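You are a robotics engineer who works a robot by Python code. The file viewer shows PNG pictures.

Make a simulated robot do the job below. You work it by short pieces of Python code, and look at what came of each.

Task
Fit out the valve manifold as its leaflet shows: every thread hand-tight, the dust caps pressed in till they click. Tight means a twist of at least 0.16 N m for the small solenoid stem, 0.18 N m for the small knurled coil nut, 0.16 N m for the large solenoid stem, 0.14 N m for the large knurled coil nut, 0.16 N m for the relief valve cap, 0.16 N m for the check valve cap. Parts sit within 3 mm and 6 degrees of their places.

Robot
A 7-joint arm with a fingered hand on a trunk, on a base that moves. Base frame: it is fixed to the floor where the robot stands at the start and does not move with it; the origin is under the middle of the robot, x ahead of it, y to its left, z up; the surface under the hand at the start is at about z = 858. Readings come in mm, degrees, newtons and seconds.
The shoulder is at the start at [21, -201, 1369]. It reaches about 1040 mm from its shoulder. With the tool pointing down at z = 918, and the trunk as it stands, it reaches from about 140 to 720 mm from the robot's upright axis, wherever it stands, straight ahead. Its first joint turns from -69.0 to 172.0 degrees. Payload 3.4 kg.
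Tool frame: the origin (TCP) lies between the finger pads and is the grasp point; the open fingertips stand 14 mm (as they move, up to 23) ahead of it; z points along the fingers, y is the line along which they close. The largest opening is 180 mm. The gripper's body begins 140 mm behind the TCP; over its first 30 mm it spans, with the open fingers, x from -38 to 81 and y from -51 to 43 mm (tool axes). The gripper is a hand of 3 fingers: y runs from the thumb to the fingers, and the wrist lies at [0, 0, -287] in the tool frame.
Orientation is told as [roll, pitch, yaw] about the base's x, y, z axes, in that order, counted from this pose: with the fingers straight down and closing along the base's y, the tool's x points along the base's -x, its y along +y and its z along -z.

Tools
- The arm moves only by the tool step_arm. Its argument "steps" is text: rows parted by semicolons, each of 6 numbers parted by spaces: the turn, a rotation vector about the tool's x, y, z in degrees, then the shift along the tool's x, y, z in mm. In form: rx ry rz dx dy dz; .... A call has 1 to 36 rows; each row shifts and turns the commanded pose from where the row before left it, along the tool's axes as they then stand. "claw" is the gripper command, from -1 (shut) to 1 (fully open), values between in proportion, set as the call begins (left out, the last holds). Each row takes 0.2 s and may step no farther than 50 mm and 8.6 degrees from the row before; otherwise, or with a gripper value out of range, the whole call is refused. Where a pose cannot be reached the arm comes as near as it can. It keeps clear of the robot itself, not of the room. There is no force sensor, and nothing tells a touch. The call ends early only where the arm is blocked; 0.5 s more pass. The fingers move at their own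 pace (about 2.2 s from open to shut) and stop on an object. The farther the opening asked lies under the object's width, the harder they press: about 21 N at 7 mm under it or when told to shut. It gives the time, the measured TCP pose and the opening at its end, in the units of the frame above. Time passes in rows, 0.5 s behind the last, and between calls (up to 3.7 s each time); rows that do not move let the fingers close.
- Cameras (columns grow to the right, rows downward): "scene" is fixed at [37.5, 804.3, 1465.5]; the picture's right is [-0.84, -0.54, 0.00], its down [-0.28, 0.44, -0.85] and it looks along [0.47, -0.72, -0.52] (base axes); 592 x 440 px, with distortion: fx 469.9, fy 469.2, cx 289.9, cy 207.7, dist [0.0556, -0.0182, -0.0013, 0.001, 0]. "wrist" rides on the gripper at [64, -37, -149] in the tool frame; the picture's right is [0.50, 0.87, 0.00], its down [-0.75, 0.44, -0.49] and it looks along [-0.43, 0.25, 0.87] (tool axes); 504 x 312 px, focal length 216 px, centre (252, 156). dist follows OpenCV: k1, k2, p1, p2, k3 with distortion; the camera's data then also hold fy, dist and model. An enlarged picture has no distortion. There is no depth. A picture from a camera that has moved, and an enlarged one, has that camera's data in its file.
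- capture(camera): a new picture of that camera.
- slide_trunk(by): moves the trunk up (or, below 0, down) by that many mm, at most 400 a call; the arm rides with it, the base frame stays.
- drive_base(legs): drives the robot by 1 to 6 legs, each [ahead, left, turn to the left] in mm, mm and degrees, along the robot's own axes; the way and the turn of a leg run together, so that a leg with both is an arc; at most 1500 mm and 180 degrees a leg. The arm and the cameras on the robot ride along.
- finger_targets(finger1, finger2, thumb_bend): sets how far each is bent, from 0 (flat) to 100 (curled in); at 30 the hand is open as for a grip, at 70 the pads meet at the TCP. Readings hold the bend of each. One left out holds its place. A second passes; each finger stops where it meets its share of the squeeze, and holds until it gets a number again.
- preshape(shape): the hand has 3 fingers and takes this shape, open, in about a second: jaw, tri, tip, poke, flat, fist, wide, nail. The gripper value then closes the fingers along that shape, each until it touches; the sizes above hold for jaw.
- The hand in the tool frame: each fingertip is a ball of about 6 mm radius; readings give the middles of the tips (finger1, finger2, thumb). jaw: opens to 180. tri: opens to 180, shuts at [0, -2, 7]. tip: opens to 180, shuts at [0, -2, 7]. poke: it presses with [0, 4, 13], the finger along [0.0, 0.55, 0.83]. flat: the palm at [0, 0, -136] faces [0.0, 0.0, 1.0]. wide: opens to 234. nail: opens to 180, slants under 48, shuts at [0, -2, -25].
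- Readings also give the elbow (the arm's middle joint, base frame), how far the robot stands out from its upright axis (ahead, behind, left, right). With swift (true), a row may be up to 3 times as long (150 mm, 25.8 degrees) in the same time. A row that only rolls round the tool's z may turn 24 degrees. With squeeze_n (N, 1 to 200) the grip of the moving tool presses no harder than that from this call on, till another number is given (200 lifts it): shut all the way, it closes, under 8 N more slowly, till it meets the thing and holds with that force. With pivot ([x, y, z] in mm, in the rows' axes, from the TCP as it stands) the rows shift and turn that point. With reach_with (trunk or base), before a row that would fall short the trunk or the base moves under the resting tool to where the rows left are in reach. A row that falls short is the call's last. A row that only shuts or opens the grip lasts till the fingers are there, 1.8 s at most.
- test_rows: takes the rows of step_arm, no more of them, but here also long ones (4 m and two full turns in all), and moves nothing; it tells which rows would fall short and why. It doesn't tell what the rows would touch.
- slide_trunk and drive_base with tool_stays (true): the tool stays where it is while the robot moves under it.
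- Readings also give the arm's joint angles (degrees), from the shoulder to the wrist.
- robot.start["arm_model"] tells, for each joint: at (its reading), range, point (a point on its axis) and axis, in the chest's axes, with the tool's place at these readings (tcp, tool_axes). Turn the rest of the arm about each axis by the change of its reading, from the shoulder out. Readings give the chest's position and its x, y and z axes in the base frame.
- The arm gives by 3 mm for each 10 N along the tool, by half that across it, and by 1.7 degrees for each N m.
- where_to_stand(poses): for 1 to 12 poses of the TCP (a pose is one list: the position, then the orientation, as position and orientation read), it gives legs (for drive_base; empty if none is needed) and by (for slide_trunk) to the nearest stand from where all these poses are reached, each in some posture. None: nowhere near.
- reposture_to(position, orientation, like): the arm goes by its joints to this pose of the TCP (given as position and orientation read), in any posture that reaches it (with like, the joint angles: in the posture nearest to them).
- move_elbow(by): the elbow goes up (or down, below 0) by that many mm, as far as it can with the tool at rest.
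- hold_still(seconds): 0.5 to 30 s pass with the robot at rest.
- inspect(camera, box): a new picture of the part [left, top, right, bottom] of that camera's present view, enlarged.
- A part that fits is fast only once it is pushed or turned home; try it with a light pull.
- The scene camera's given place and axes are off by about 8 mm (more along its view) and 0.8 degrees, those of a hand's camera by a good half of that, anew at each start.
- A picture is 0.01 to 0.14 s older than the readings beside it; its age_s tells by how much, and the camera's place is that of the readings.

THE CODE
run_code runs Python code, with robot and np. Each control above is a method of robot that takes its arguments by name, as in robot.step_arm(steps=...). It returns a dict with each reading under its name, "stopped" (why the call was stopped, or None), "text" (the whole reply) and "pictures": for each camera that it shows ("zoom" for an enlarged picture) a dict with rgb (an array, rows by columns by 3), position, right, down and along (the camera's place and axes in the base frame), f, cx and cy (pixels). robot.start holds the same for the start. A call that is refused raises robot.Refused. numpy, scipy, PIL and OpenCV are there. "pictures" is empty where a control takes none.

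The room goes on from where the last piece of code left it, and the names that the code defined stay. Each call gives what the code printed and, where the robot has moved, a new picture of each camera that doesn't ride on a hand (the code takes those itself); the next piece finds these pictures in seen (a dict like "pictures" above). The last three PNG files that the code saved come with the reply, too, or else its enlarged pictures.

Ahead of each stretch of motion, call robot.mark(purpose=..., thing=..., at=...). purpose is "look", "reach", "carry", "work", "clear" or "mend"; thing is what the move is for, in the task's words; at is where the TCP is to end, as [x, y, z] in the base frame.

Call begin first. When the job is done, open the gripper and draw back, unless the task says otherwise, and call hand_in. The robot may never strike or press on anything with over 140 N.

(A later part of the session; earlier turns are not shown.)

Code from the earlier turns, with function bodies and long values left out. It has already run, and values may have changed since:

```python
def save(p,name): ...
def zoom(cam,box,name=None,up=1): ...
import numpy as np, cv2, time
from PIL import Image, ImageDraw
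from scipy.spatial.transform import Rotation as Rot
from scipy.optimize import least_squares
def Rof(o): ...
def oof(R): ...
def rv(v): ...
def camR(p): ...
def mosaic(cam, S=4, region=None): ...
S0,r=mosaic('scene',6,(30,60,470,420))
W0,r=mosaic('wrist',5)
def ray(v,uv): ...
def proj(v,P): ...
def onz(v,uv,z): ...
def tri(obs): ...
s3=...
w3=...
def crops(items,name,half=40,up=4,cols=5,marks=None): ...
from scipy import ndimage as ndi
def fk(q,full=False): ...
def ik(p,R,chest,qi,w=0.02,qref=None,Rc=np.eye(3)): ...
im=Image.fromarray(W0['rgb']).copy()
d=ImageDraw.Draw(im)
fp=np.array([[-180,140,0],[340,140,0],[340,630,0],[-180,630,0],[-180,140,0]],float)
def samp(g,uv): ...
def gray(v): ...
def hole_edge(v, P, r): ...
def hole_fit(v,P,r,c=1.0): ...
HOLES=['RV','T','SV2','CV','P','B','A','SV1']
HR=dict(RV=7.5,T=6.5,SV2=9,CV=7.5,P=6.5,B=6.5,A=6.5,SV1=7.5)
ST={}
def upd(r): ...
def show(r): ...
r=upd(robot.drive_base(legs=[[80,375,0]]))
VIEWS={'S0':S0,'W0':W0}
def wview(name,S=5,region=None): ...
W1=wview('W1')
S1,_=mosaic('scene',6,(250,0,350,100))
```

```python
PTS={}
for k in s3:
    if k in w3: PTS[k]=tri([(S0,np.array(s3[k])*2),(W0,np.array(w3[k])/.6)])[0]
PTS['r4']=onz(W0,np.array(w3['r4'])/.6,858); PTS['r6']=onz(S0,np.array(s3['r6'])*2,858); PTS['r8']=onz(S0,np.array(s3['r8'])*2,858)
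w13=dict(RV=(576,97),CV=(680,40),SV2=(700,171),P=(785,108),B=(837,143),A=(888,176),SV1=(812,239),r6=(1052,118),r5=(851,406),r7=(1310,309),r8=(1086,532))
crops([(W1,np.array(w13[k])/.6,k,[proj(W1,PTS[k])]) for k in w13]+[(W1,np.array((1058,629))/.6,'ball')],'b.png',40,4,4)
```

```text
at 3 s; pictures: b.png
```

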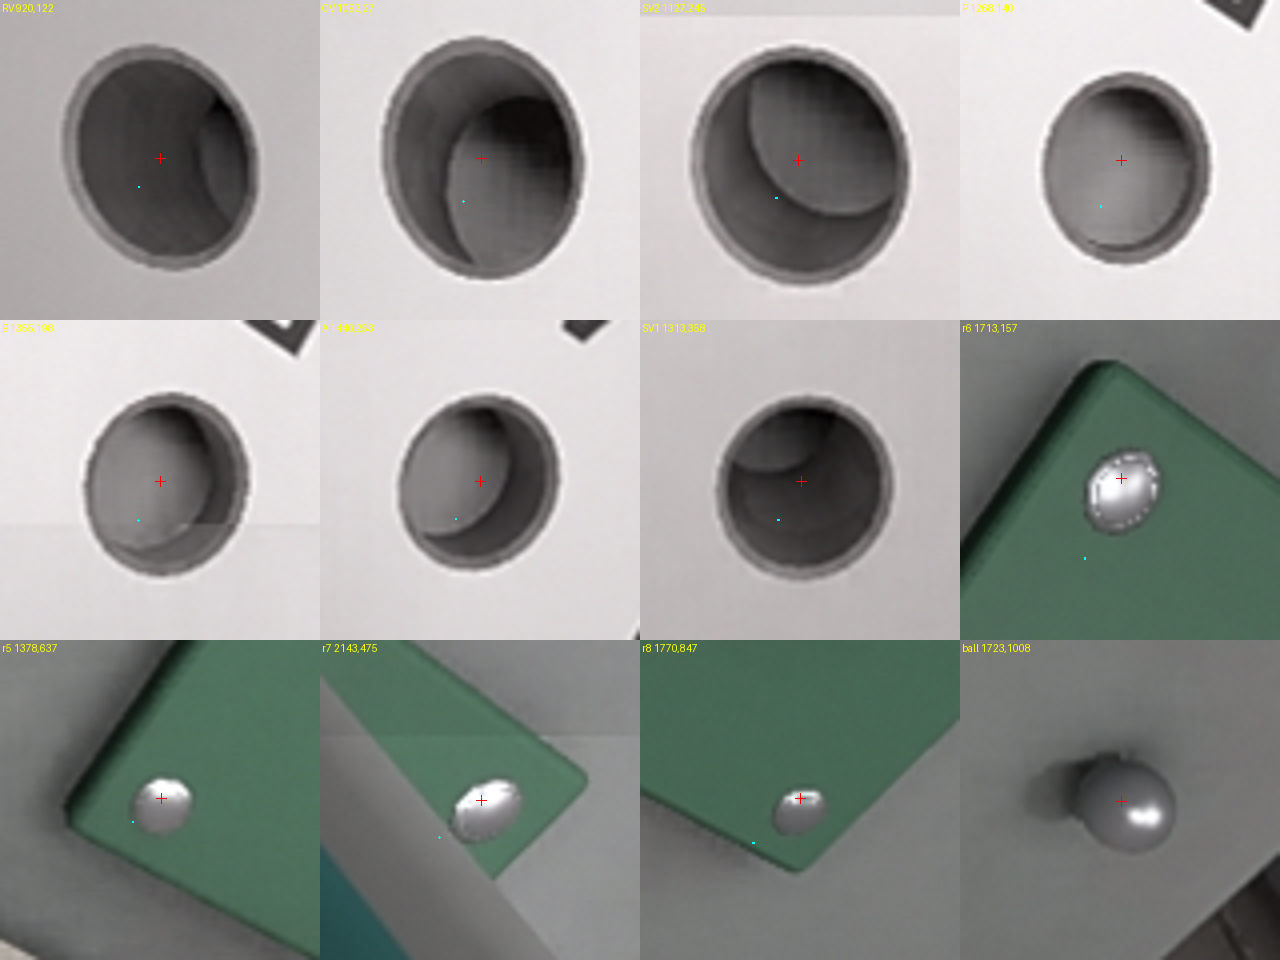

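```python
def circfit(v,E,P,r,fixr=False):
    Q=np.array([onz(v,e,P[2]) for e in E])[:,:2]
    f=lambda x: np.linalg.norm(Q-x[:2],axis=1)-(r if fixr else x[2])
    s=least_squares(f,[P[0],P[1],r],loss='soft_l1',f_scale=.15); s=least_squares(f,s.x,loss='cauchy',f_scale=.12)
    inl=np.abs(s.fun)<.3
    return np.array([s.x[0],s.x[1],P[2]]),s.x[2],inl,s.fun
def rim_fit(v,P,R):
    g=gray(v); P=np.array(P,float)
    for it in range(3):
        rr=np.linspace(R+(4 if it==0 else 1.6),R-(4 if it==0 else 1.5),100); E=[]
        for t in np.radians(np.arange(0,360,5)):
            uv=proj(v,P+np.outer(rr,[np.cos(t),np.sin(t),0])); s=samp(g,uv); hi=np.median(s[:12])
            if hi<70: continue
            m=s<hi*.88
            if not m.any(): continue
            i=np.argmax(m); 
            if i<3: continue
            lo=s[i:i+int(.6/abs(rr[1]-rr[0]))+1].min(); T=(hi+lo)/2; i=np.argmax(s<T)
            if i<1: continue
            a=(T-s[i-1])/(s[i]-s[i-1]); E.append(uv[i-1]+a*(uv[i]-uv[i-1]))
        if len(E)<20: return None
        P,r,inl,res=circfit(v,E,P,R)
    return proj(v,P),r,np.std(res[inl]),int(inl.sum())
def green(v):
    if 'gr' not in v:
        a=v['rgb'].astype(np.float32); v['gr']=(a[...,1]-a[...,0])/(a.sum(2)/3+10)
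    return v['gr']
def rivet_fit(v,P,R=3.4):
    g=green(v); P=np.array(P,float)
    for it in range(3):
        rr=np.linspace(R+(2.5 if it==0 else 1.5),0.3,60); E=[]
        for t in np.radians(np.arange(0,360,8)):
            uv=proj(v,P+np.outer(rr,[np.cos(t),np.sin(t),0])); s=samp(g,uv); hi=np.median(s[:8])
            if hi<.2: continue
            T=hi*.5; i=np.argmax(s<T)
            if i<1: continue
            a=(T-s[i-1])/(s[i]-s[i-1]); E.append(uv[i-1]+a*(uv[i]-uv[i-1]))
        if len(E)<20: return None
        Q=np.array([onz(v,e,P[2]) for e in E]); 
        if it<2: P=Q.mean(0) if len(E)>38 else circfit(v,E,P,R)[0]
        else:
            el=cv2.fitEllipse(np.array(E,np.float32)); uvc=np.array(el[0])
    return uvc,np.linalg.norm(Q-P,axis=1).mean(),np.std(np.linalg.norm(Q-P,axis=1)),len(E)
OBS={}
for k in HOLES:
    OBS['S0',k]=hole_fit(S0,onz(S0,np.array(s3[k])*2,921),HR[k],1.2)[0]
    OBS['W0',k]=hole_fit(W0,onz(W0,np.array(w3[k])/.6,921),HR[k],1.2)[0]
    if k in w13:
        a=rim_fit(W1,onz(W1,np.array(w13[k])/.6,921),HR[k]+1.1); print(k,a); OBS['W1',k]=a[0]
for nm,v,dd,sc in (('S0',S0,s3,2),('W0',W0,w3,1/.6),('W1',W1,w13,1/.6)):
    for k in dd:
        if k[0]=='r':
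            a=rivet_fit(v,onz(v,np.array(dd[k])*sc,858)); print(nm,k,a)
            if a: OBS[nm,k]=a[0]
for v in VIEWS.values(): v['p0']=v['position'].copy(); v['R0']=v['R'].copy()
CAL=dict(s=np.zeros(6),w=np.zeros(6))
def corr(v,d): return v['p0']+v['R0']@d[:3], v['R0']@rv(d[3:])
def applycal(v):
    d=CAL['s'] if v['cam']=='scene' else CAL['w']
    v['position'],v['R']=corr(v,d)
    if 'dv' in v: v['position']=v['position']+v['dv'][:3]; v['R']=rv(v['dv'][3:])@v['R']
def bundle(sp=.02,sr=.004,verbose=True,zmat=None):
    keys=sorted({k for _,k in OBS}); wv=sorted({n for n,_ in OBS if VIEWS[n]['cam']=='wrist'})
    x0=np.r_[CAL['s'],CAL['w'],np.concatenate([PTS[k] for k in keys]),np.zeros(6*len(wv))]
    ki={k:i for i,k in enumerate(keys)}; vi={n:i for i,n in enumerate(wv)}
    byv={}
    for (n,k),uv in OBS.items(): byv.setdefault(n,[]).append((ki[k],uv))
    byv={n:(np.array([a for a,_ in l]),np.array([b for _,b in l])) for n,l in byv.items()}
    hi=[ki[k] for k in keys if k in HOLES]; ri=[ki[k] for k in keys if k[0]=='r' and k[1].isdigit()]
    def f(x,rep=False):
        P=x[12:12+3*len(keys)].reshape(-1,3); D=x[12+3*len(keys):].reshape(-1,6); out=[]
        for n,(ii,uv) in byv.items():
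            v=VIEWS[n]
            if v['cam']=='scene': p,R=corr(v,x[:6])
            else:
                p,R=corr(v,x[6:12]); d=D[vi[n]]; p=p+d[:3]; R=rv(d[3:])@R
            q=(P[ii]-p)@R; e=np.stack([v['cx']+v['f']*q[:,0]/q[:,2],v['cy']+v['f']*q[:,1]/q[:,2]],1)-uv
            sig=np.hypot(.35,.08*v['f']/q[:,2])[:,None]*np.array([1 if keys[i] in HOLES else 1.6 for i in ii])[:,None]
            if rep: print(n,'rms px %.2f'%np.sqrt((e**2).mean()),'max',keys[ii[np.argmax(np.abs(e).max(1))]],'%.2f'%np.abs(e).max(),len(ii),D[vi[n]] if n in vi else '')
            out.append((e/sig).ravel())
        out+=[x[:3]/[5,5,8],x[3:6]/.5,x[6:9]/3,x[9:12]/.3,(P[hi,2]-P[hi,2].mean())/.05,(P[ri,2]-P[ri,2].mean())/.15,(D[:,:3]/sp).ravel(),(D[:,3:]/sr).ravel()]
        if zmat: out.append([(P[ri,2].mean()-zmat[0])/zmat[1]])
        return np.concatenate(out)
    s=least_squares(f,x0,loss='soft_l1',f_scale=2,x_scale='jac')
    x=s.x; CAL['s']=x[:6]; CAL['w']=x[6:12]
    for k in keys: PTS[k]=x[12+3*ki[k]:15+3*ki[k]].copy()
    for n in wv: VIEWS[n]['dv']=x[12+3*len(keys)+6*vi[n]:][:6].copy()
    for v in VIEWS.values(): applycal(v)
    C=np.linalg.pinv(s.jac.T@s.jac); sd=np.sqrt(np.diag(C))
    if verbose:
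        f(x,True); print('cost',s.cost,'scene',CAL['s'],sd[:6],'\nwrist',CAL['w'],sd[6:12])
        for k in keys: print(k,PTS[k],sd[12+3*ki[k]:15+3*ki[k]])
bundle()
```

```text
RV (array([960.13, 161.77]), np.float64(8.449642675393822), np.float64(0.03809627907965807), 72)
SV2 (array([1167.01,  287.01]), np.float64(9.94870744530137), np.float64(0.03269150928678728), 72)
CV (array([1133.7 ,   67.01]), np.float64(8.452141187871884), np.float64(0.033241521353312646), 72)
P (array([1309.64,  182.41]), np.float64(7.3410414344923325), np.float64(0.029784491056816662), 72)
B (array([1396.63,  239.45]), np.float64(7.338086585388424), np.float64(0.036042740334731385), 72)
A (array([1479.72,  293.98]), np.float64(7.341147779036261), np.float64(0.029502003827893968), 72)
SV1 (array([1354.23,  400.44]), np.float64(8.438386887683244), np.float64(0.03724167428303636), 72)
S0 r1 (array([2603.36,  929.81]), np.float64(3.5939782736516617), np.float64(0.09478308510659542), 41)
S0 r2 (array([2414.12, 1144.34]), np.float64(3.67611292744004), np.float64(0.12664491523706803), 45)
S0 r3 (array([2054.86,  798.03]), np.float64(3.442156117065114), np.float64(0.1574808308752036), 42)
S0 r5 (array([1453.63, 1382.1 ]), np.float64(3.822097926976303), np.float64(0.1411095334628109), 45)
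S0 r7 (array([1570.42, 2098.84]), np.float64(3.7928096215817195), np.float64(0.0964585000634738), 45)
S0 r6 (array([2012.13, 1598.94]), np.float64(3.7492446119869802), np.float64(0.12222061229331839), 45)
S0 r8 (array([ 949.22, 1775.12]), np.float64(3.8333563142868483), np.float64(0.1039238698873787), 45)
W0 r1 (array([1065.39,   38.67]), np.float64(3.8359122485258057), np.float64(0.10439408503895631), 45)
W0 r2 (array([1615.34,  393.65]), np.float64(3.782535097960765), np.float64(0.1713951094157079), 45)
W0 r3 (array([811.29, 692.31]), np.float64(3.7857414037704866), np.float64(0.19185391098881097), 43)
W0 r4 (array([1264.53,  899.23]), np.float64(3.777084513138903), np.float64(0.11640184365417976), 45)
W0 r5 (array([1851.97, 1062.27]), np.float64(3.7185605739424386), np.float64(0.13572382389791232), 43)
W0 r7 (array([2489.84,  957.92]), np.float64(3.7096566305373915), np.float64(0.11185554007406506), 41)
W1 r6 (array([1753.79,  199.78]), np.float64(3.7964436559245724), np.float64(0.06590302548159394), 45)
W1 r5 (array([1418.61,  678.44]), np.float64(3.8370066250714405), np.float64(0.08822324850572234), 45)
W1 r7 (array([2184.82,  517.5 ]), np.float64(3.8538783299820825), np.float64(0.06322375016563302), 34)
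W1 r8 (array([1810.11,  889.79]), np.float64(3.7362239945217866), np.float64(0.10434888725370513), 45)
S0 rms px 0.13 max r1 0.41 15 
W0 rms px 0.33 max r7 1.54 14 [-0.  0.  0.  0.  0.  0.]
W1 rms px 0.29 max r7 1.05 11 [ 0. -0. -0. -0. -0. -0.]
cost 13.38367078495081 scene [ 5.27 -6.4  -6.82 -0.48 -0.36 -0.59] [2.84 3.03 3.11 0.05 0.05 0.04] 
wrist [ 0.25  0.39  2.9  -0.51  0.01 -0.43] [2.82 2.72 3.13 0.07 0.05 0.03]
A [459.81  23.36 921.13] [2.87 2.82 3.08]
B [460.48 -12.77 921.13] [2.87 2.82 3.08]
CV [ 462.39 -117.09  921.13] [2.87 2.82 3.08]
P [461.14 -48.89 921.13] [2.87 2.82 3.08]
RV [ 517.27 -156.17  921.12] [2.88 2.82 3.08]
SV1 [514.37   4.33 921.13] [2.87 2.82 3.08]
SV2 [515.84 -75.94 921.13] [2.87 2.82 3.08]
T [ 463.32 -175.34  921.13] [2.87 2.82 3.08]
r1 [ 386.25 -531.16  856.79] [2.9  2.84 3.1 ]
r2 [ 381.62 -268.23  856.73] [2.89 2.83 3.1 ]
r3 [ 699.61 -525.8   856.74] [3.   2.86 3.1 ]
r4 [ 694.95 -262.65  856.75] [3.01 2.86 3.1 ]
r5 [617.71 115.81 856.73] [2.91 2.84 3.1 ]
r6 [374.72 111.28 856.74] [2.88 2.82 3.1 ]
r7 [369.87 374.45 856.73] [2.88 2.83 3.1 ]
r8 [612.5  379.13 856.79] [2.92 2.85 3.1 ]
at 3 s; pictures: none, as the robot has not moved
```

```python
chest=np.array(ST['chest position']); Rc=np.array(ST['chest axes']).T
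qa=np.array(ST['joint angles'])
print(Rc@fk(qa)[0]+chest)
for tgt in [(560,300,1120),(620,380,1080)]:
    qb,e=ik(tgt,Rof([0,0,90]),chest,[55,30,-45,75,-120,100,30],Rc=Rc); print(qb,e)
    for s in np.linspace(0,1,9):
        p,R,pp=fk(qa+s*(qb-qa),1); print(np.round(Rc@p+chest),np.round(oof(Rc@R)),np.round(Rc@pp[3]+chest))
print(tri([(S0,np.array((286,885))*2),(W1,np.array((1763.5,1049.3)))]))
for uv in [(1090,640),(1180,780),(1420,490),(1195,595)]: print(uv,[onz(W1,np.array(uv)/.6,z).round() for z in (0,500,850,1100)])
```

```text
[ 523.6   -25.02 1208.4 ]
[  69.31   31.13  -55.62   99.86 -105.05  115.     60.18] 0.0029846093528527098
[ 524.  -25. 1208.] [-0.  0.  0.] [ 195. -154. 1549.]
[ 492.  -68. 1184.] [4. 0. 1.] [ 151. -188. 1492.]
[ 472.  -73. 1144.] [9. 0. 5.] [ 131. -206. 1422.]
[ 469.  -44. 1102.] [14. -0. 13.] [ 140. -209. 1350.]
[ 482.   11. 1070.] [18. -3. 24.] [ 175. -195. 1286.]
[ 504.   81. 1056.] [18. -5. 38.] [ 231. -165. 1241.]
[ 527.  158. 1062.] [15. -8. 55.] [ 300. -121. 1222.]
[ 546.  233. 1085.] [ 8. -6. 73.] [ 369.  -65. 1230.]
[ 560.  300. 1120.] [-0. -0. 90.] [ 429.    0. 1265.]
[  65.66   16.    -51.96   83.49 -119.7   115.     52.92] 0.002091398764988482
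[ 524.  -25. 1208.] [-0.  0.  0.] [ 195. -154. 1549.]
[ 500.  -83. 1176.] [ 4. -1. -0.] [ 150. -192. 1480.]
[ 486.  -97. 1122.] [ 9. -1.  3.] [ 133. -209. 1397.]
[ 491.  -68. 1063.] [14. -1. 10.] [ 148. -204. 1313.]
[ 515.   -3. 1017.] [18. -3. 21.] [ 191. -178. 1241.]
[548.  86. 995.] [19. -6. 36.] [ 256. -131. 1193.]
[ 581.  187. 1001.] [16. -8. 53.] [ 330.  -68. 1175.]
[ 607.  287. 1031.] [ 9. -6. 72.] [ 400.    9. 1190.]
[ 620.  380. 1080.] [-0. -0. 90.] [ 453.   95. 1231.]
(array([715.78, 443.68, 855.41]), [0.191226419265843, 0.19122641926573578])
(1090, 640) [array([1135., 1434.,    0.]), array([887., 878., 500.]), array([713., 489., 850.]), array([ 588.,  211., 1100.])]
(1180, 780) [array([1446., 2157.,    0.]), array([1082., 1333.,  500.]), array([828., 757., 850.]), array([ 646.,  345., 1100.])]
(1420, 490) [array([ 356., 1764.,    0.]), array([ 396., 1086.,  500.]), array([424., 611., 850.]), array([ 444.,  272., 1100.])]
(1195, 595) [array([ 868., 1557.,    0.]), array([719., 956., 500.]), array([614., 535., 850.]), array([ 539.,  234., 1100.])]
at 3 s; pictures: none, as the robot has not moved
```

```python
tgt=(590,350,1090)
qb,e=ik(tgt,Rof([0,0,90]),chest,[75,35,-70,90,-100,100,50],Rc=Rc); print(qb,e)
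for s in np.linspace(0,1,9):
    p,R,pp=fk(qa+s*(qb-qa),1); print(np.round(Rc@p+chest),np.round(oof(Rc@R)),np.round(Rc@pp[3]+chest))
r=upd(robot.reposture_to(position=list(tgt),orientation=[0,0,90],like=[float(x) for x in qb])); print(r['text'])
```

```text
[  77.4    26.86  -70.71   90.89 -101.45  103.37   60.98] 0.0007504112527916402
[ 524.  -25. 1208.] [-0.  0.  0.] [ 195. -154. 1549.]
[ 498.  -74. 1179.] [ 5. -1. -1.] [ 148. -189. 1489.]
[ 484.  -78. 1131.] [11. -1.  1.] [ 130. -207. 1414.]
[ 489.  -42. 1081.] [17. -2.  9.] [ 144. -207. 1338.]
[ 510.   27. 1045.] [22. -5. 20.] [ 188. -189. 1275.]
[ 536.  113. 1031.] [22. -8. 35.] [ 253. -154. 1236.]
[ 560.  203. 1037.] [ 18. -10.  52.] [ 327. -104. 1228.]
[ 577.  284. 1059.] [10. -8. 72.] [ 398.  -42. 1251.]
[ 590.  350. 1090.] [-0. -0. 90.] [ 452.   30. 1301.]
clock: 8.3
position: [589.6, 351.0, 1090.1]
orientation: [-0.1, 0.1, 90.1]
gripper_width: 179.6
shape: jaw
bend: [30.0, 30.0, 30.0]
fingertips: [[83.3, 48.3, 6.5], [-82.5, 48.2, 7.2], [0.6, -95.4, 6.8]]
joint angles: [77.9, 26.5, -71.0, 91.5, -101.1, 103.7, 62.0]
elbow: [453.4, 31.8, 1303.4]
trunk travel left (down, up): [-475.0, 68.0]
robot x, y, heading: [82.0, 373.0, 0.5]
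stands out: [619.0, 274.0, 253.0, 429.0]
chest position: [85.5, 371.0, 1367.9]
chest axes: [[1.0, 0.0037, -0.0057], [-0.0037, 1.0, 0.003], [0.0058, -0.003, 1.0]]
at 8 s; pictures: scene
```

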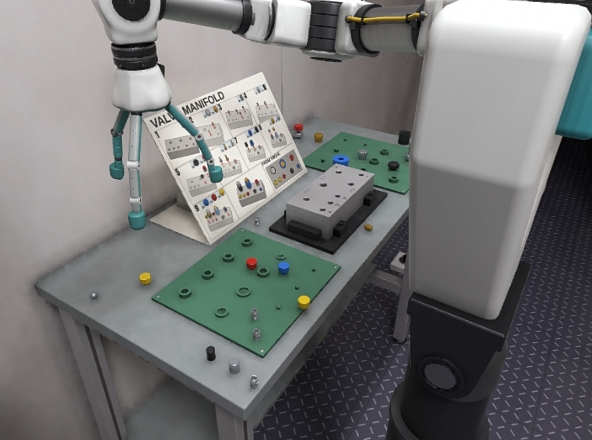

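```python
def wview(name,S=5,region=None):
    v,r=mosaic('wrist',S,region); v['tcp']=(np.array(ST['position']),Rof(ST['orientation'])); v['tips']=np.array(ST['fingertips']); v['name']=name; VIEWS[name]=v
    v['p0']=v['position'].copy(); v['R0']=v['R'].copy(); applycal(v); return v
def autofeat(v,keys=None,add=True,verbose=True):
    got=[]
    H,W=v['rgb'].shape[:2]
    for k in (keys or list(PTS)):
        P=PTS[k]; q=(P-v['position'])@v['R']
        if q[2]<50: continue
        uv=proj(v,P)
        if not(25<uv[0]<W-25 and 25<uv[1]<H-25): continue
        if v['rgb'][int(uv[1]),int(uv[0])].sum()==0: continue
        try:
            if k in HOLES:
                a=rim_fit(v,P,HRIM[k]); ok=a is not None and abs(a[1]-HRIM[k])<.2 and a[3]>=40 and a[2]<.09
            elif k[0]=='r' and k[1].isdigit():
                a=rivet_fit(v,P,3.8); ok=a is not None and abs(a[1]-3.8)<.25 and a[3]>=42 and a[2]<.22
            else: continue
        except Exception as ex: a=None; ok=False
        if verbose and a is not None: print(k,ok,a[0]-uv,'r %.2f sd %.2f n %d'%a[1:])
        if ok:
            got.append(k)
            if add: OBS[v['name'],k]=a[0]
    return got
HRIM=dict(RV=8.45,CV=8.45,SV1=8.45,SV2=9.95,P=7.34,A=7.34,B=7.34,T=7.34)
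W2=wview('W2')
p,R=W2['tcp']; print(R.T@(W2['p0']-p),Rot.from_matrix(R.T@W2['R0']).as_rotvec(degrees=True))
autofeat(W2)
Image.fromarray(W2['rgb']).resize((1512,936),Image.LANCZOS).save('b.png')
```

```text
[  65.82  -37.45 -148.62] [-26.81 -15.48  58.58]
r8 True [ 9.03 -4.36] r 3.85 sd 0.05 n 45
at 8 s; pictures: b.png
```

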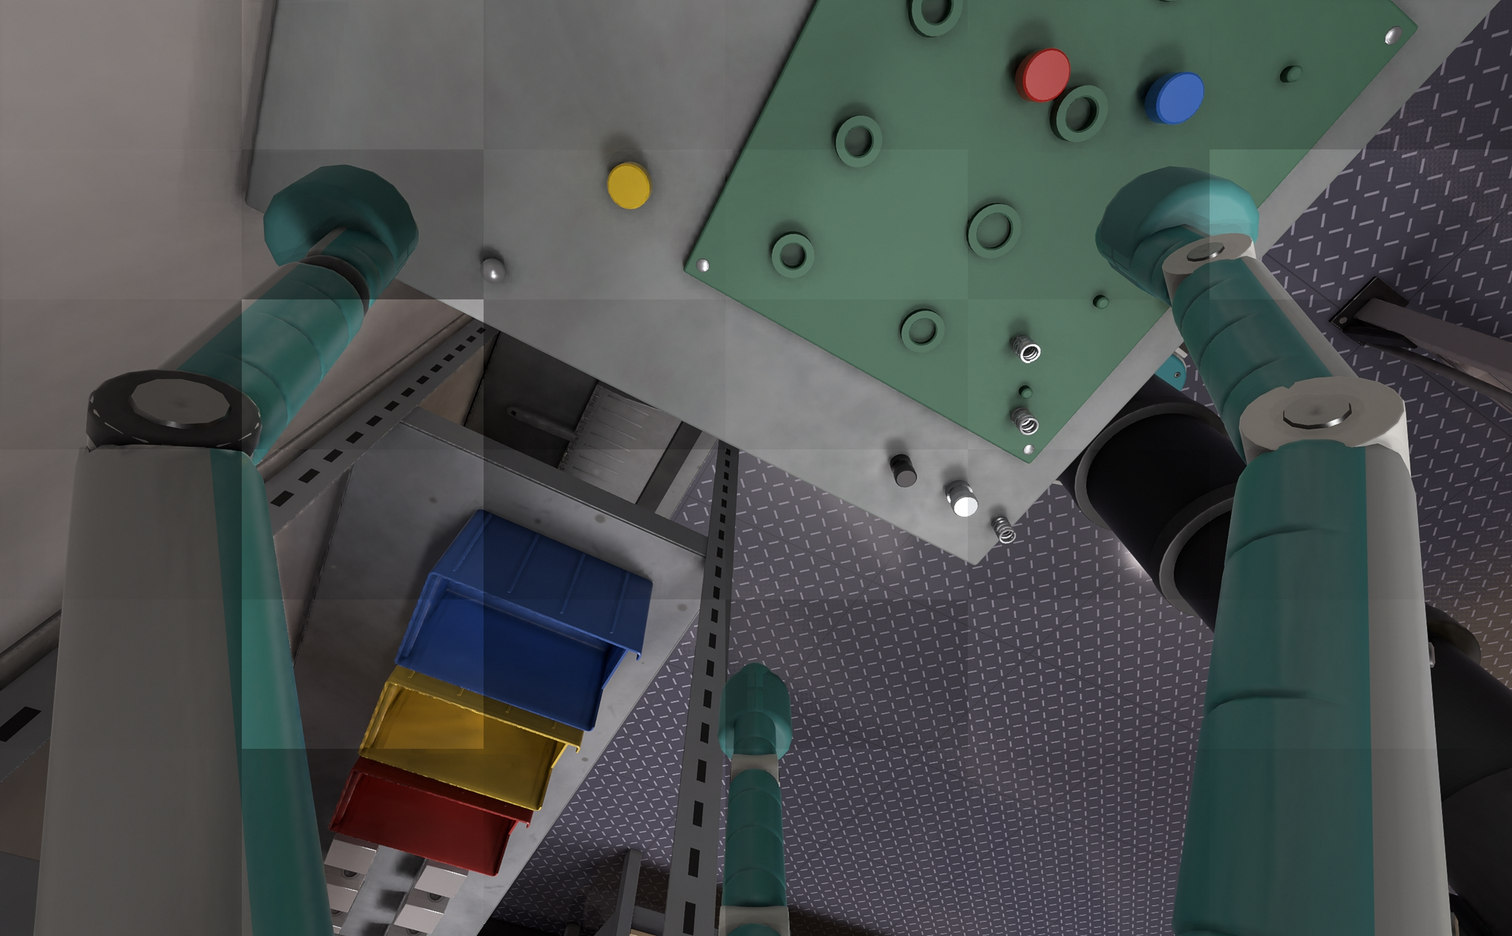

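```python
for k,uv in dict(r7=(1028,449),r6=(1393,36)).items():
    a=rivet_fit(W2,onz(W2,np.array(uv)/.6,856.7),3.8); print(k,a); OBS['W2',k]=a[0]
bundle(zmat=(858,2))
print('post',onz(W2,np.array((1370,310))/.6,0))
G=dict(ball=(716,443,856),sp1=(606,76,870),sp2=(425,327,878),sp3=(393,363,878),sp4=(342,438,872),spoolK=(428,438,882),spoolG=(382,435,882))
it=[]
for k,P in G.items():
    for v in (S0,W1,W2):
        it.append((v,proj(v,P),k))
crops(it,'a.png',60,2,6)
```

```text
r7 (array([1714.76,  749.42]), np.float64(3.8337719921354796), np.float64(0.16864664122914155), 45)
r6 (array([2322.38,   59.05]), np.float64(3.8551458302783783), np.float64(0.07783796116239705), 45)
S0 rms px 0.14 max r1 0.36 15 
W0 rms px 0.38 max r7 1.81 14 [-0.  0.  0.  0.  0.  0.]
W1 rms px 0.26 max r7 0.62 11 [ 0. -0.  0. -0. -0. -0.]
W2 rms px 0.35 max r7 0.50 3 [ 0.  0. -0. -0. -0. -0.]
cost 15.391818736383321 scene [ 6.71 -8.58 -5.66 -0.49 -0.38 -0.58] [0.87 1.65 1.31 0.04 0.04 0.04] 
wrist [-2.26 -0.2   1.63 -0.51  0.02 -0.43] [0.45 0.92 1.47 0.06 0.04 0.03]
A [460.09  20.67 922.01] [0.19 0.22 1.66]
B [460.76 -15.47 922.01] [0.19 0.23 1.66]
CV [ 462.67 -119.78  922.01] [0.2  0.24 1.66]
P [461.41 -51.59 922.01] [0.19 0.23 1.66]
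RV [ 517.55 -158.85  922.  ] [0.21 0.25 1.66]
SV1 [514.66   1.64 922.01] [0.2  0.23 1.66]
SV2 [516.13 -78.63 922.01] [0.2  0.24 1.66]
T [ 463.59 -178.04  922.01] [0.22 0.26 1.66]
r1 [ 386.51 -533.83  857.64] [0.29 0.38 1.67]
r2 [ 381.88 -270.92  857.59] [0.26 0.33 1.67]
r3 [ 699.9  -528.47  857.59] [0.47 0.43 1.67]
r4 [ 695.22 -265.34  857.61] [0.53 0.44 1.67]
r5 [618.04 113.15 857.59] [0.29 0.28 1.67]
r6 [375.01 108.57 857.59] [0.2  0.22 1.67]
r7 [370.05 371.87 857.62] [0.22 0.24 1.67]
r8 [613.04 376.51 857.62] [0.27 0.26 1.67]
post [-568.9    -1.78    0.  ]
at 8 s; pictures: a.png
```

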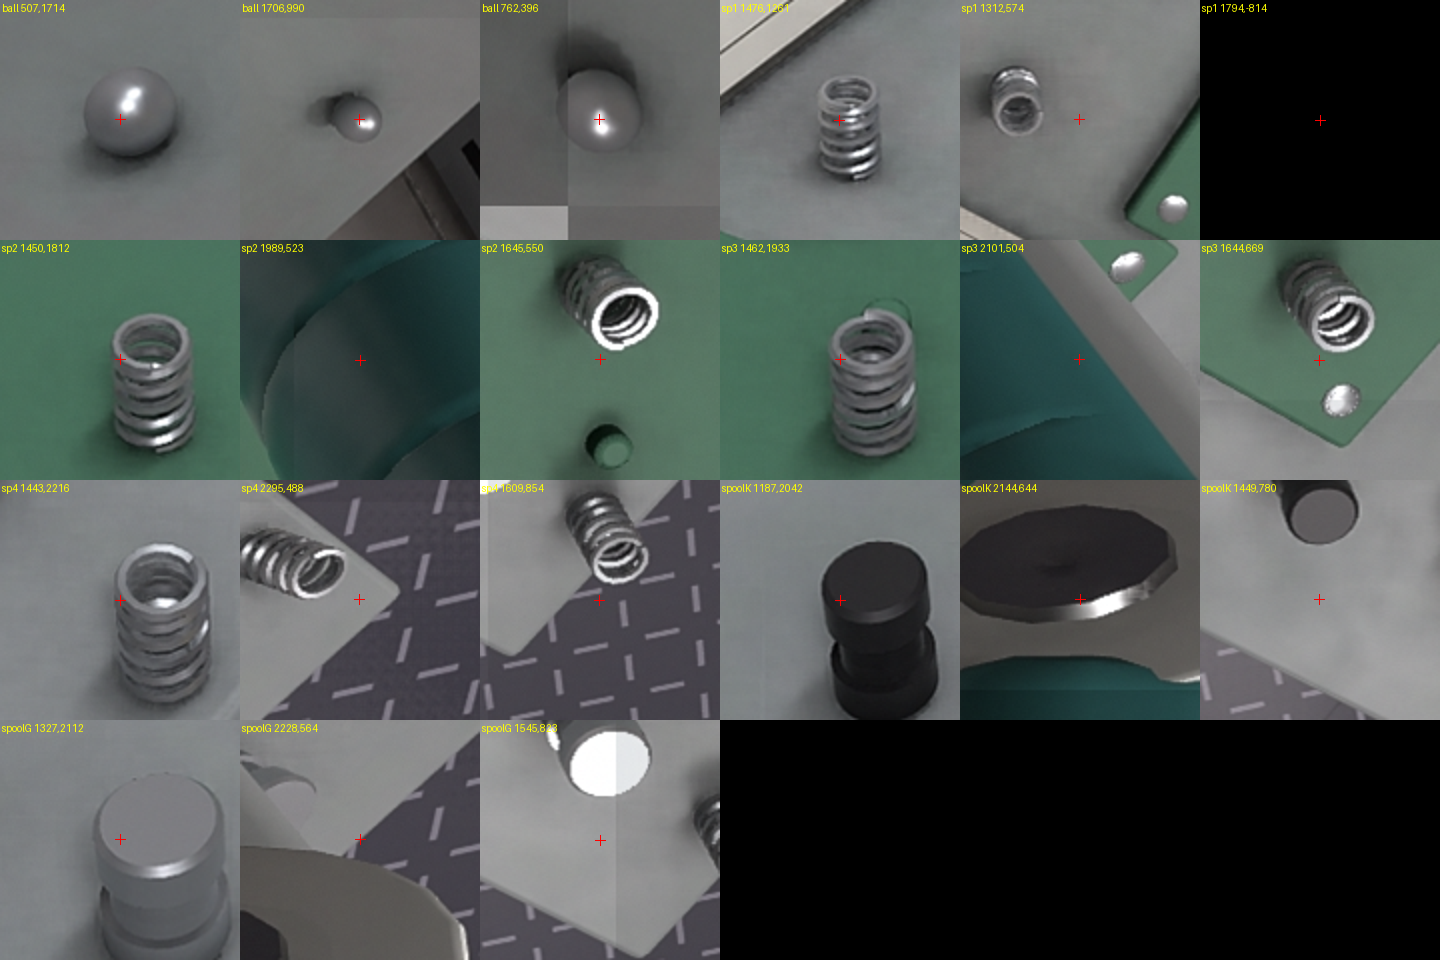

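```python
M=dict(ball=[('S0',(572.5,1770)),('W1',(1765,1049.5)),('W2',(821.5,451))],
sp1=[('S0',(1540,1307.5)),('W1',(1341,631.5))],sp2=[('S0',(1525.5,1861.5)),('W2',(1717.5,588.5))],sp3=[('S0',(1537.5,1983.5)),('W2',(1715,710.5))],
sp4=[('S0',(1523.5,2266)),('W2',(1679,894)),('W1',(2334.5,535))],spoolK=[('S0',(1264.5,2090.5)),('W2',(1510.5,798))],spoolG=[('S0',(1406,2162)),('W2',(1610,844.5))])
def Mtri(k): return tri([(VIEWS[n],uv) for n,uv in M[k]])
for k in M: print(k,*Mtri(k))
def circ(P,r,n=36,ax=None):
    t=np.linspace(0,2*np.pi,n,endpoint=False)
    if ax is None: a,b=np.array([1.,0,0]),np.array([0,1.,0])
    else:
        ax=np.array(ax,float)/np.linalg.norm(ax); a=np.cross(ax,[.3,.5,.81]); a/=np.linalg.norm(a); b=np.cross(ax,a)
    return np.array(P,float)+r*(np.outer(np.cos(t),a)+np.outer(np.sin(t),b))
def rings(P,prof): return np.concatenate([circ(np.array(P)+[0,0,dz],r) for dz,r in prof])
it=[]
B=Mtri('ball')[0]
for v in (S0,W2): it.append((v,proj(v,B),'ball',proj(v,circ(B,6.5,ax=B-v['position']))))
for k,prof in dict(sp2=[(0,6),(-20,6)],sp4=[(0,6),(-20,6)],sp1=[(0,6),(-20,6)],spoolK=[(-1,6.8),(-26,6.8)],spoolG=[(-1,8.3),(-26,8.3)]).items():
    P=Mtri(k)[0]
    for v in (S0,W2 if k!='sp1' else W1): it.append((v,proj(v,P-[0,0,10]),k,proj(v,rings(P,prof))))
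crops(it,'a.png',60,3,4)
```

```text
ball [715.94 441.27 856.65] [0.34829387645488746, 0.4111725254858237, 0.5402676782213293]
sp1 [613.55  63.54 866.87] [0.053722746988280126, 0.05372274698815391]
sp2 [425.34 319.1  875.65] [0.0357784107086434, 0.035778410708603846]
sp3 [393.13 355.61 875.28] [0.12719049657287923, 0.12719049657285686]
sp4 [341.88 429.6  867.3 ] [0.18741838946671813, 0.2014013588973544, 0.14326409869290654]
spoolK [433.63 426.18 871.85] [0.03746781859272277, 0.037467818592623776]
spoolG [385.83 423.39 871.86] [0.13117409827704404, 0.13117409827684567]
at 8 s; pictures: a.png
```

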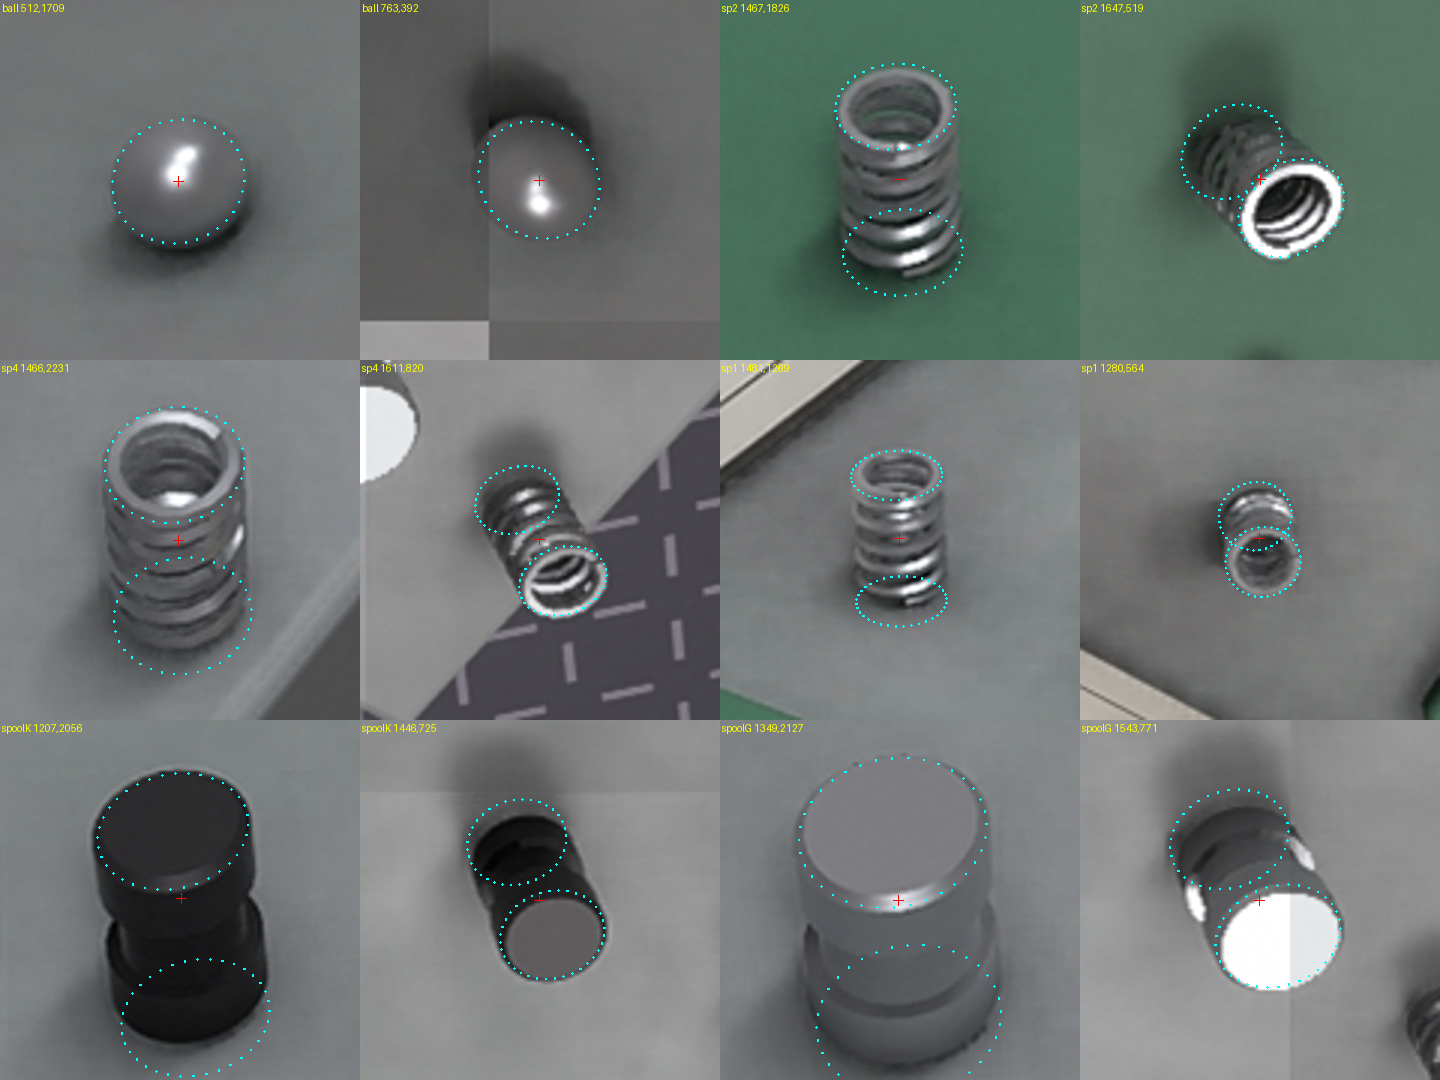

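```python
tilt=np.radians(29.5)
Rm=Rot.from_rotvec([-26.76,-15.42,58.6],degrees=True).as_matrix(); print(Rm.T)
tm=np.array([64.1,-37,-149.])
def tcp_from(p0,R0c):
    R=R0c@Rm.T; return p0-R@tm,R
for v in (W0,W1,W2):
    p,R=tcp_from(v['p0'],v['R0']); print(p,oof(R),v['tcp'][0],oof(v['tcp'][1]))
CMD=[np.array([590.,350,1090]),Rof([0,0,90])]
def rows_from(poses,start=None):
    p,R=start if start is not None else CMD; out=[]
    for p2,R2 in poses:
        out.append(np.r_[Rot.from_matrix(R.T@R2).as_rotvec(degrees=True),R.T@(np.array(p2)-p)]); p,R=np.array(p2,float),R2
    return out
def fmt(rows): return '; '.join(' '.join('%.3f'%x for x in r) for r in rows)
def path(way,vmax=45.,wmax=8.,acc=14.,blend=40.,vend=None,start=None):
    # way: list of (p,R); corners rounded; eased speed
    p0,R0_=start if start is not None else CMD
    W=[(np.array(p0,float),R0_)]+[(np.array(p,float),R) for p,R in way]
    k=vmax/wmax
    seg=[max(np.linalg.norm(W[i+1][0]-W[i][0]),k*np.degrees(Rot.from_matrix(W[i][1].T@W[i+1][1]).magnitude()),1e-6) for i in range(len(W)-1)]
    def lerp(A,B,t): return A[0]+t*(B[0]-A[0]),A[1]@Rot.from_rotvec(t*Rot.from_matrix(A[1].T@B[1]).as_rotvec()).as_matrix()
    D=[W[0]]; cur=W[0]
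    for i in range(1,len(W)):
        if i<len(W)-1:
            b1=min(blend,seg[i-1]*.5); b2=min(blend,seg[i]*.5)
            A=lerp(W[i-1],W[i],1-b1/seg[i-1]); B=lerp(W[i],W[i+1],b2/seg[i])
            D+=[lerp(cur,A,t) for t in np.linspace(0,1,30)[1:]]
            D+=[lerp(lerp(A,W[i],t),lerp(W[i],B,t),t) for t in np.linspace(0,1,20)[1:]]; cur=B
        else: D+=[lerp(cur,W[i],t) for t in np.linspace(0,1,30)[1:]]
    ds=[max(np.linalg.norm(D[i+1][0]-D[i][0]),k*np.degrees(Rot.from_matrix(D[i][1].T@D[i+1][1]).magnitude()),1e-9) for i in range(len(D)-1)]
    s=np.r_[0,np.cumsum(ds)]; L=s[-1]
    for n in range(1,200):
        i=np.arange(n); v=np.minimum(np.minimum(acc*(i+.7),(vend or acc*.5)+acc*(n-1-i)*.8),vmax)
        if v.sum()>=L: break
    ss=np.cumsum(v)*L/v.sum(); out=[]
    for x in ss:
        j=min(np.searchsorted(s,x-1e-9),len(s)-1); j=max(j,1); out.append(lerp(D[j-1],D[j],min(1,(x-s[j-1])/(s[j]-s[j-1]))))
    out[-1]=W[-1]
    return out
def claw_of(w): return float(np.clip(w/90.-1,-1,1))
def truepose():
    p=robot.capture(camera='wrist')['pictures']['wrist']; return tcp_from(np.array(p['position'],float),camR(p))
def run(poses,w=None,sq=None,test=True,claw=None,quiet=False):
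    rows=rows_from(poses)
    if test and any(np.abs(r).max()>1e-6 for r in rows) and len(rows)<=36:
        t=robot.test_rows(steps=fmt(rows))
        if 'would fall short' in t and t['would fall short'] not in ('none','no row',None,''): 
            print('TEST:',t['text']); raise RuntimeError('would fall short')
    for i in range(0,len(rows),36):
        kw=dict(steps=fmt(rows[i:i+36]))
        if i==0:
            if w is not None: kw['claw']=claw_of(w)
            if claw is not None: kw['claw']=claw
            if sq is not None: kw['squeeze_n']=sq
        r=upd(robot.step_arm(**kw))
        if r.get('stopped'): show(r); print(r['text']); raise RuntimeError('stopped')
        CMD[0],CMD[1]=np.array(poses[min(i+35,len(poses)-1)][0],float),poses[min(i+35,len(poses)-1)][1]
    if not quiet:
        show(r); p,R=truepose(); ST['true']=(p,R); print('  true',p,oof(R),'true-cmd',p-CMD[0],Rot.from_matrix(R@CMD[1].T).as_rotvec(degrees=True))
    return r
ps=path([((716,441.3,990),Rof([0,0,75])),((716,441.3,915),Rof([0,0,75]))],blend=70)
print(len(ps)); print(robot.test_rows(steps=fmt(rows_from(ps+[((716,441.3,865),Rof([0,0,75]))]))))
```

```text
[[ 0.5   0.87 -0.  ]
 [-0.75  0.44 -0.49]
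 [-0.43  0.25  0.87]]
[ 444.64 -410.7  1203.97] [-0.02  0.02 -0.14] [ 445.7 -411.3 1204.1] [ 0.1  0.  -0.1]
[ 526.03  -30.89 1203.58] [0.1  0.17 0.22] [ 526.   -31.4 1204.5] [0.  0.1 0.2]
[ 590.02  349.47 1089.82] [-0.09  0.02 90.11] [ 589.6  351.  1090.1] [-0.1  0.1 90.1]
9
{'stopped': None, 'text': 'every row is in reach\nfingertips at the last pose, as now bent (base frame): [[648.0, 374.0, 858.0], [691.0, 534.0, 858.0], [809.0, 417.0, 858.0]]', 'every row is in reach': '', 'fingertips at the last pose, as now bent (base frame)': [[648.0, 374.0, 858.0], [691.0, 534.0, 858.0], [809.0, 417.0, 858.0]], 'pictures': {}}
at 8 s; pictures: scene
```

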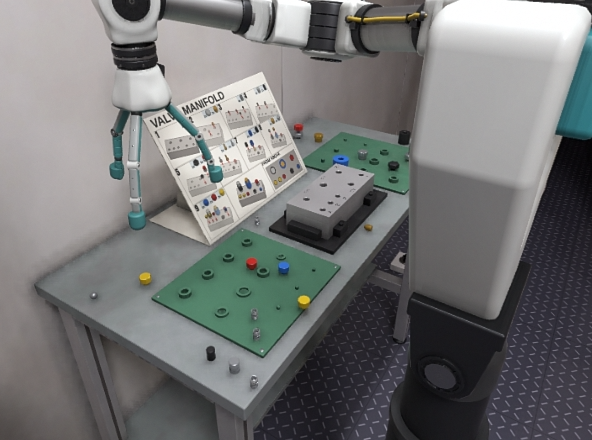

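```python
Rb=Rof([0,0,62])
r=run(path([((716,441.3,990),Rb),((716,441.3,905),Rb)],blend=70),w=36)
def tiles(cam,P,S=6,name=None):
    # single zoom around a 3D point
    v0=S0 if cam=='scene' else None
    p=robot.capture(camera=cam)['pictures'][cam]; H,W=p['rgb'].shape[:2]
    v=dict(cam=cam,p0=np.array(p['position'],float),R0=camR(p),f=p['f'],cx=p['cx'],cy=p['cy']); applycal(v)
    uv=proj(v,P)
    if cam=='scene':
        xy=(uv-[p['cx'],p['cy']])/p['f']; uv=np.array([p['cx'],p['cy']])+p['f']*xy*(1+.0556*xy@xy-.0182*(xy@xy)**2)
    tw,th=W/S,H/S; l=min(max(uv[0]-tw/2,0),W-tw); t=min(max(uv[1]-th/2,0),H-th)
    z=robot.inspect(camera=cam,box=[float(l),float(t),float(l+tw),float(t+th)])['pictures']['zoom']
    v.update(rgb=np.asarray(z['rgb']).astype(np.uint8),f=z['f'],cx=z['cx'],cy=z['cy'],name=name)
    if name: VIEWS[name]=v
    return v
def draw(v,pts=None,up=2,col=(0,255,255),pts2=None):
    im=Image.fromarray(v['rgb']); im=im.resize((int(im.width*up),int(im.height*up)),Image.BICUBIC); d=ImageDraw.Draw(im)
    for pp,c in ((pts,col),(pts2,(255,60,60))):
        if pp is not None:
            for q in proj(v,np.atleast_2d(pp))*up: d.ellipse([q[0]-1,q[1]-1,q[0]+1,q[1]+1],fill=c)
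    return im
def tipsW():
    p,R=ST['true']; return p+np.array(ST['fingertips'])@R.T
def tipcircs(v): return np.concatenate([circ(t,6,24,ax=t-v['position']) for t in tipsW()])
def side(ims,name):
    out=Image.new('RGB',(sum(i.width for i in ims),max(i.height for i in ims))); x=0
    for i in ims: out.paste(i,(x,0)); x+=i.width
    out.save(name)
a=tiles('scene',(716,441,890),4); b=tiles('wrist',(716,441,870),2.5)
draw(a,tipcircs(a),pts2=circ(B,6.9,ax=B-a['position'])).save('a.png'); draw(b,tipcircs(b),pts2=circ(B,6.9,ax=B-b['position'])).save('b.png')
```

```text
stopped: None | t 10.9 pos [716.0, 441.5, 906.7] ori [0.1, 0.1, 62.3] w 35.0 q [71.3, 2.9, -79.3, 43.7, -110.1, 83.0, 68.3] tips [[18.6, 11.5, 7.4], [-18.8, 11.2, 6.2], [-0.2, -22.2, 6.3]]
["joints allow a turn about the tool's z of: [100.0, -240.0]"]
  true [716.2  442.21 905.28] [ 0.12  0.09 62.03] true-cmd [0.2  0.91 0.28] [-0.02  0.15  0.03]
at 11 s; pictures: scene, a.png, b.png
```

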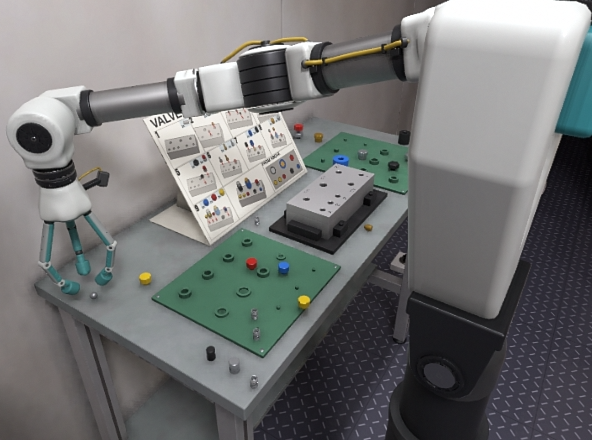

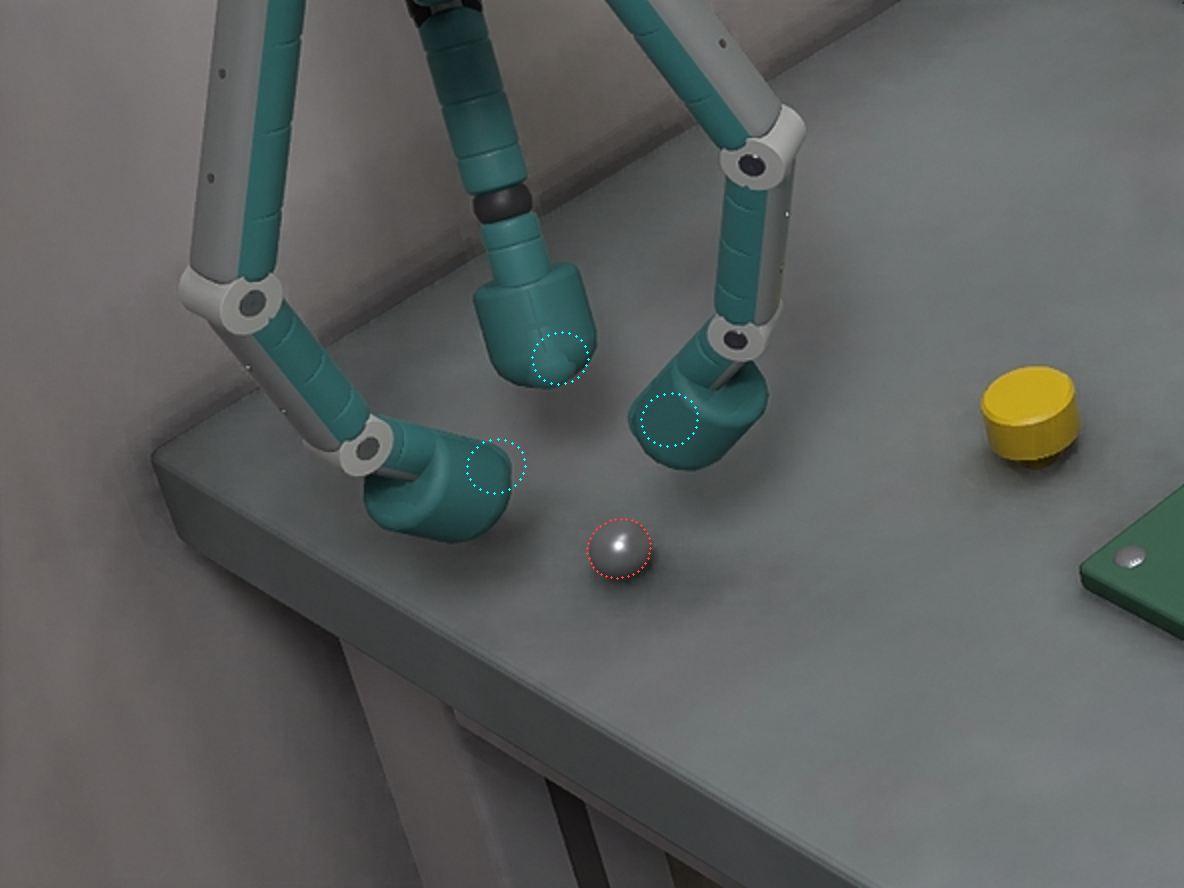

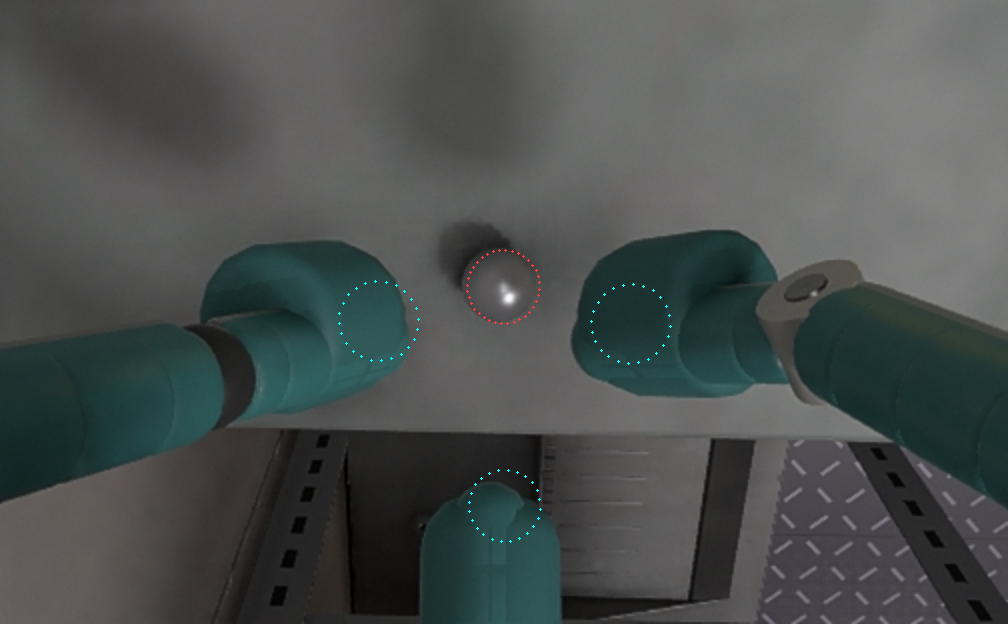

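```python
W3=wview('W3',6,(150,90,354,270))
T3=tipsW()
p,R=tcp_from(W0['p0'],W0['R0']); nomtips=lambda r,z: np.array([[r*np.cos(a),r*np.sin(a),z] for a in np.radians([30,150,270])])
T0=p+nomtips(95.8,6.8)@R.T
it=[(W3,proj(W3,t),'t',proj(W3,circ(t,6,36,ax=t-W3['position']))) for t in T3]+[(W0,proj(W0,t),'t',proj(W0,circ(t,6,36,ax=t-W0['position']))) for t in T0]
crops(it,'a.png',110,2,3)
```

```text
at 11 s; pictures: a.png
```

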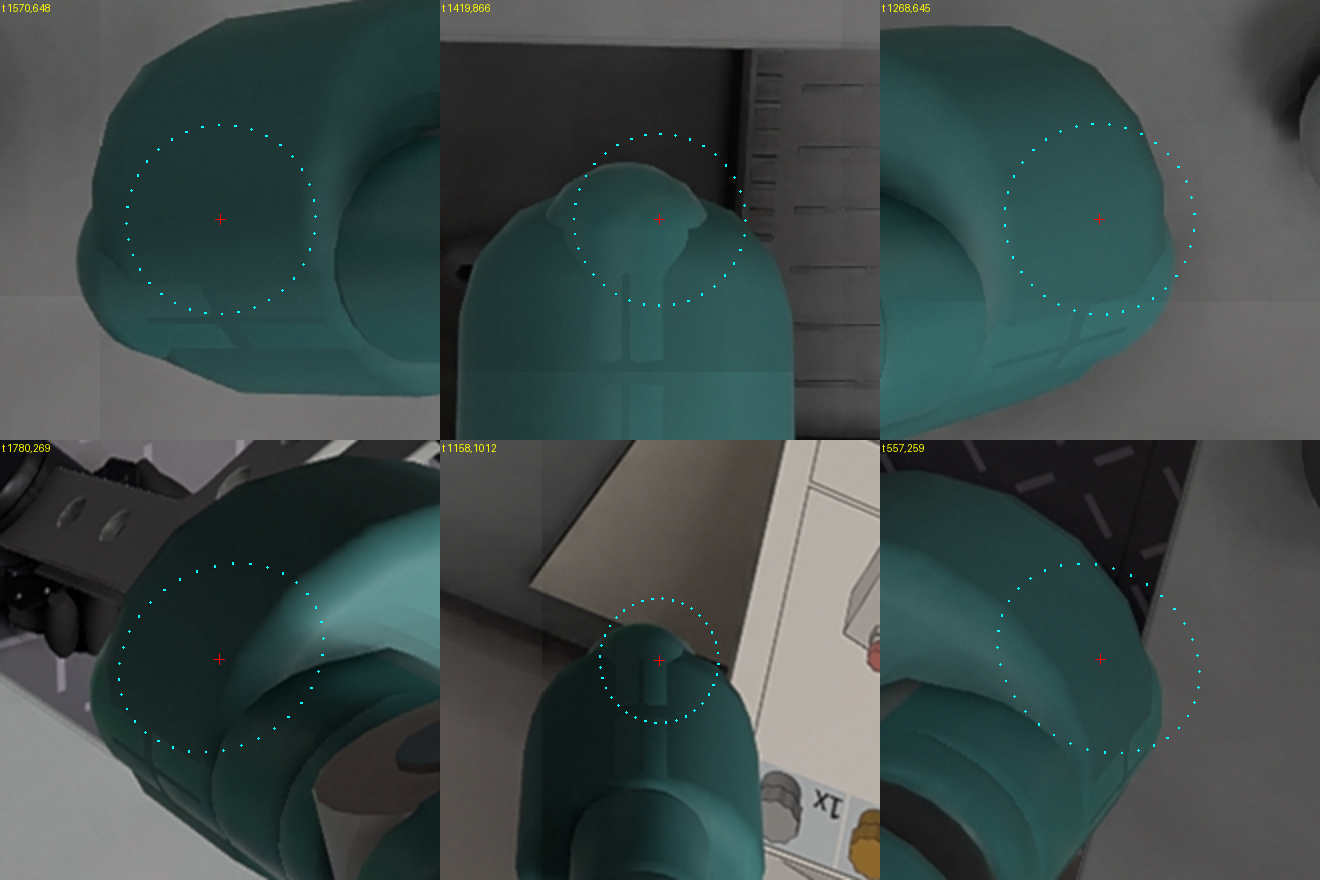

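```python
tipobs3=np.array([[1655.5,778],[1512.5,990],[1368,776]])
tipobs0=proj(W0,T0)+np.array([[-28,28],[-19,26],[-38,28]])/2
def f(x):
    d=np.r_[x[:3],CAL['w'][3:]]; pc=tm+Rm@d[:3]; Rcam=Rm@rv(d[3:]); out=[]
    for v,obs,T in ((W3,tipobs3,nomtips(x[3],6.7)),(W0,tipobs0,nomtips(95.8,6.8))):
        q=(T-pc)@Rcam; out.append((np.stack([v['cx']+v['f']*q[:,0]/q[:,2],v['cy']+v['f']*q[:,1]/q[:,2]],1)-obs).ravel())
    return np.concatenate(out)
s=least_squares(f,[0,0,0,21.9]); print(s.x,s.fun)
print('ball in W3',proj(W3,B))
crops([(W3,proj(W3,B),'ball',proj(W3,circ(B,7,ax=B-W3['position'])))],'a.png',80,4)
```

```text
[-0.07 -2.69  2.47 21.14] [ 1.45 -0.87 -1.52 -2.54  0.29 -1.09  1.22  2.09 -1.38  0.58 -0.67  2.08]
ball in W3 [1527.77  713.74]
at 11 s; pictures: a.png
```

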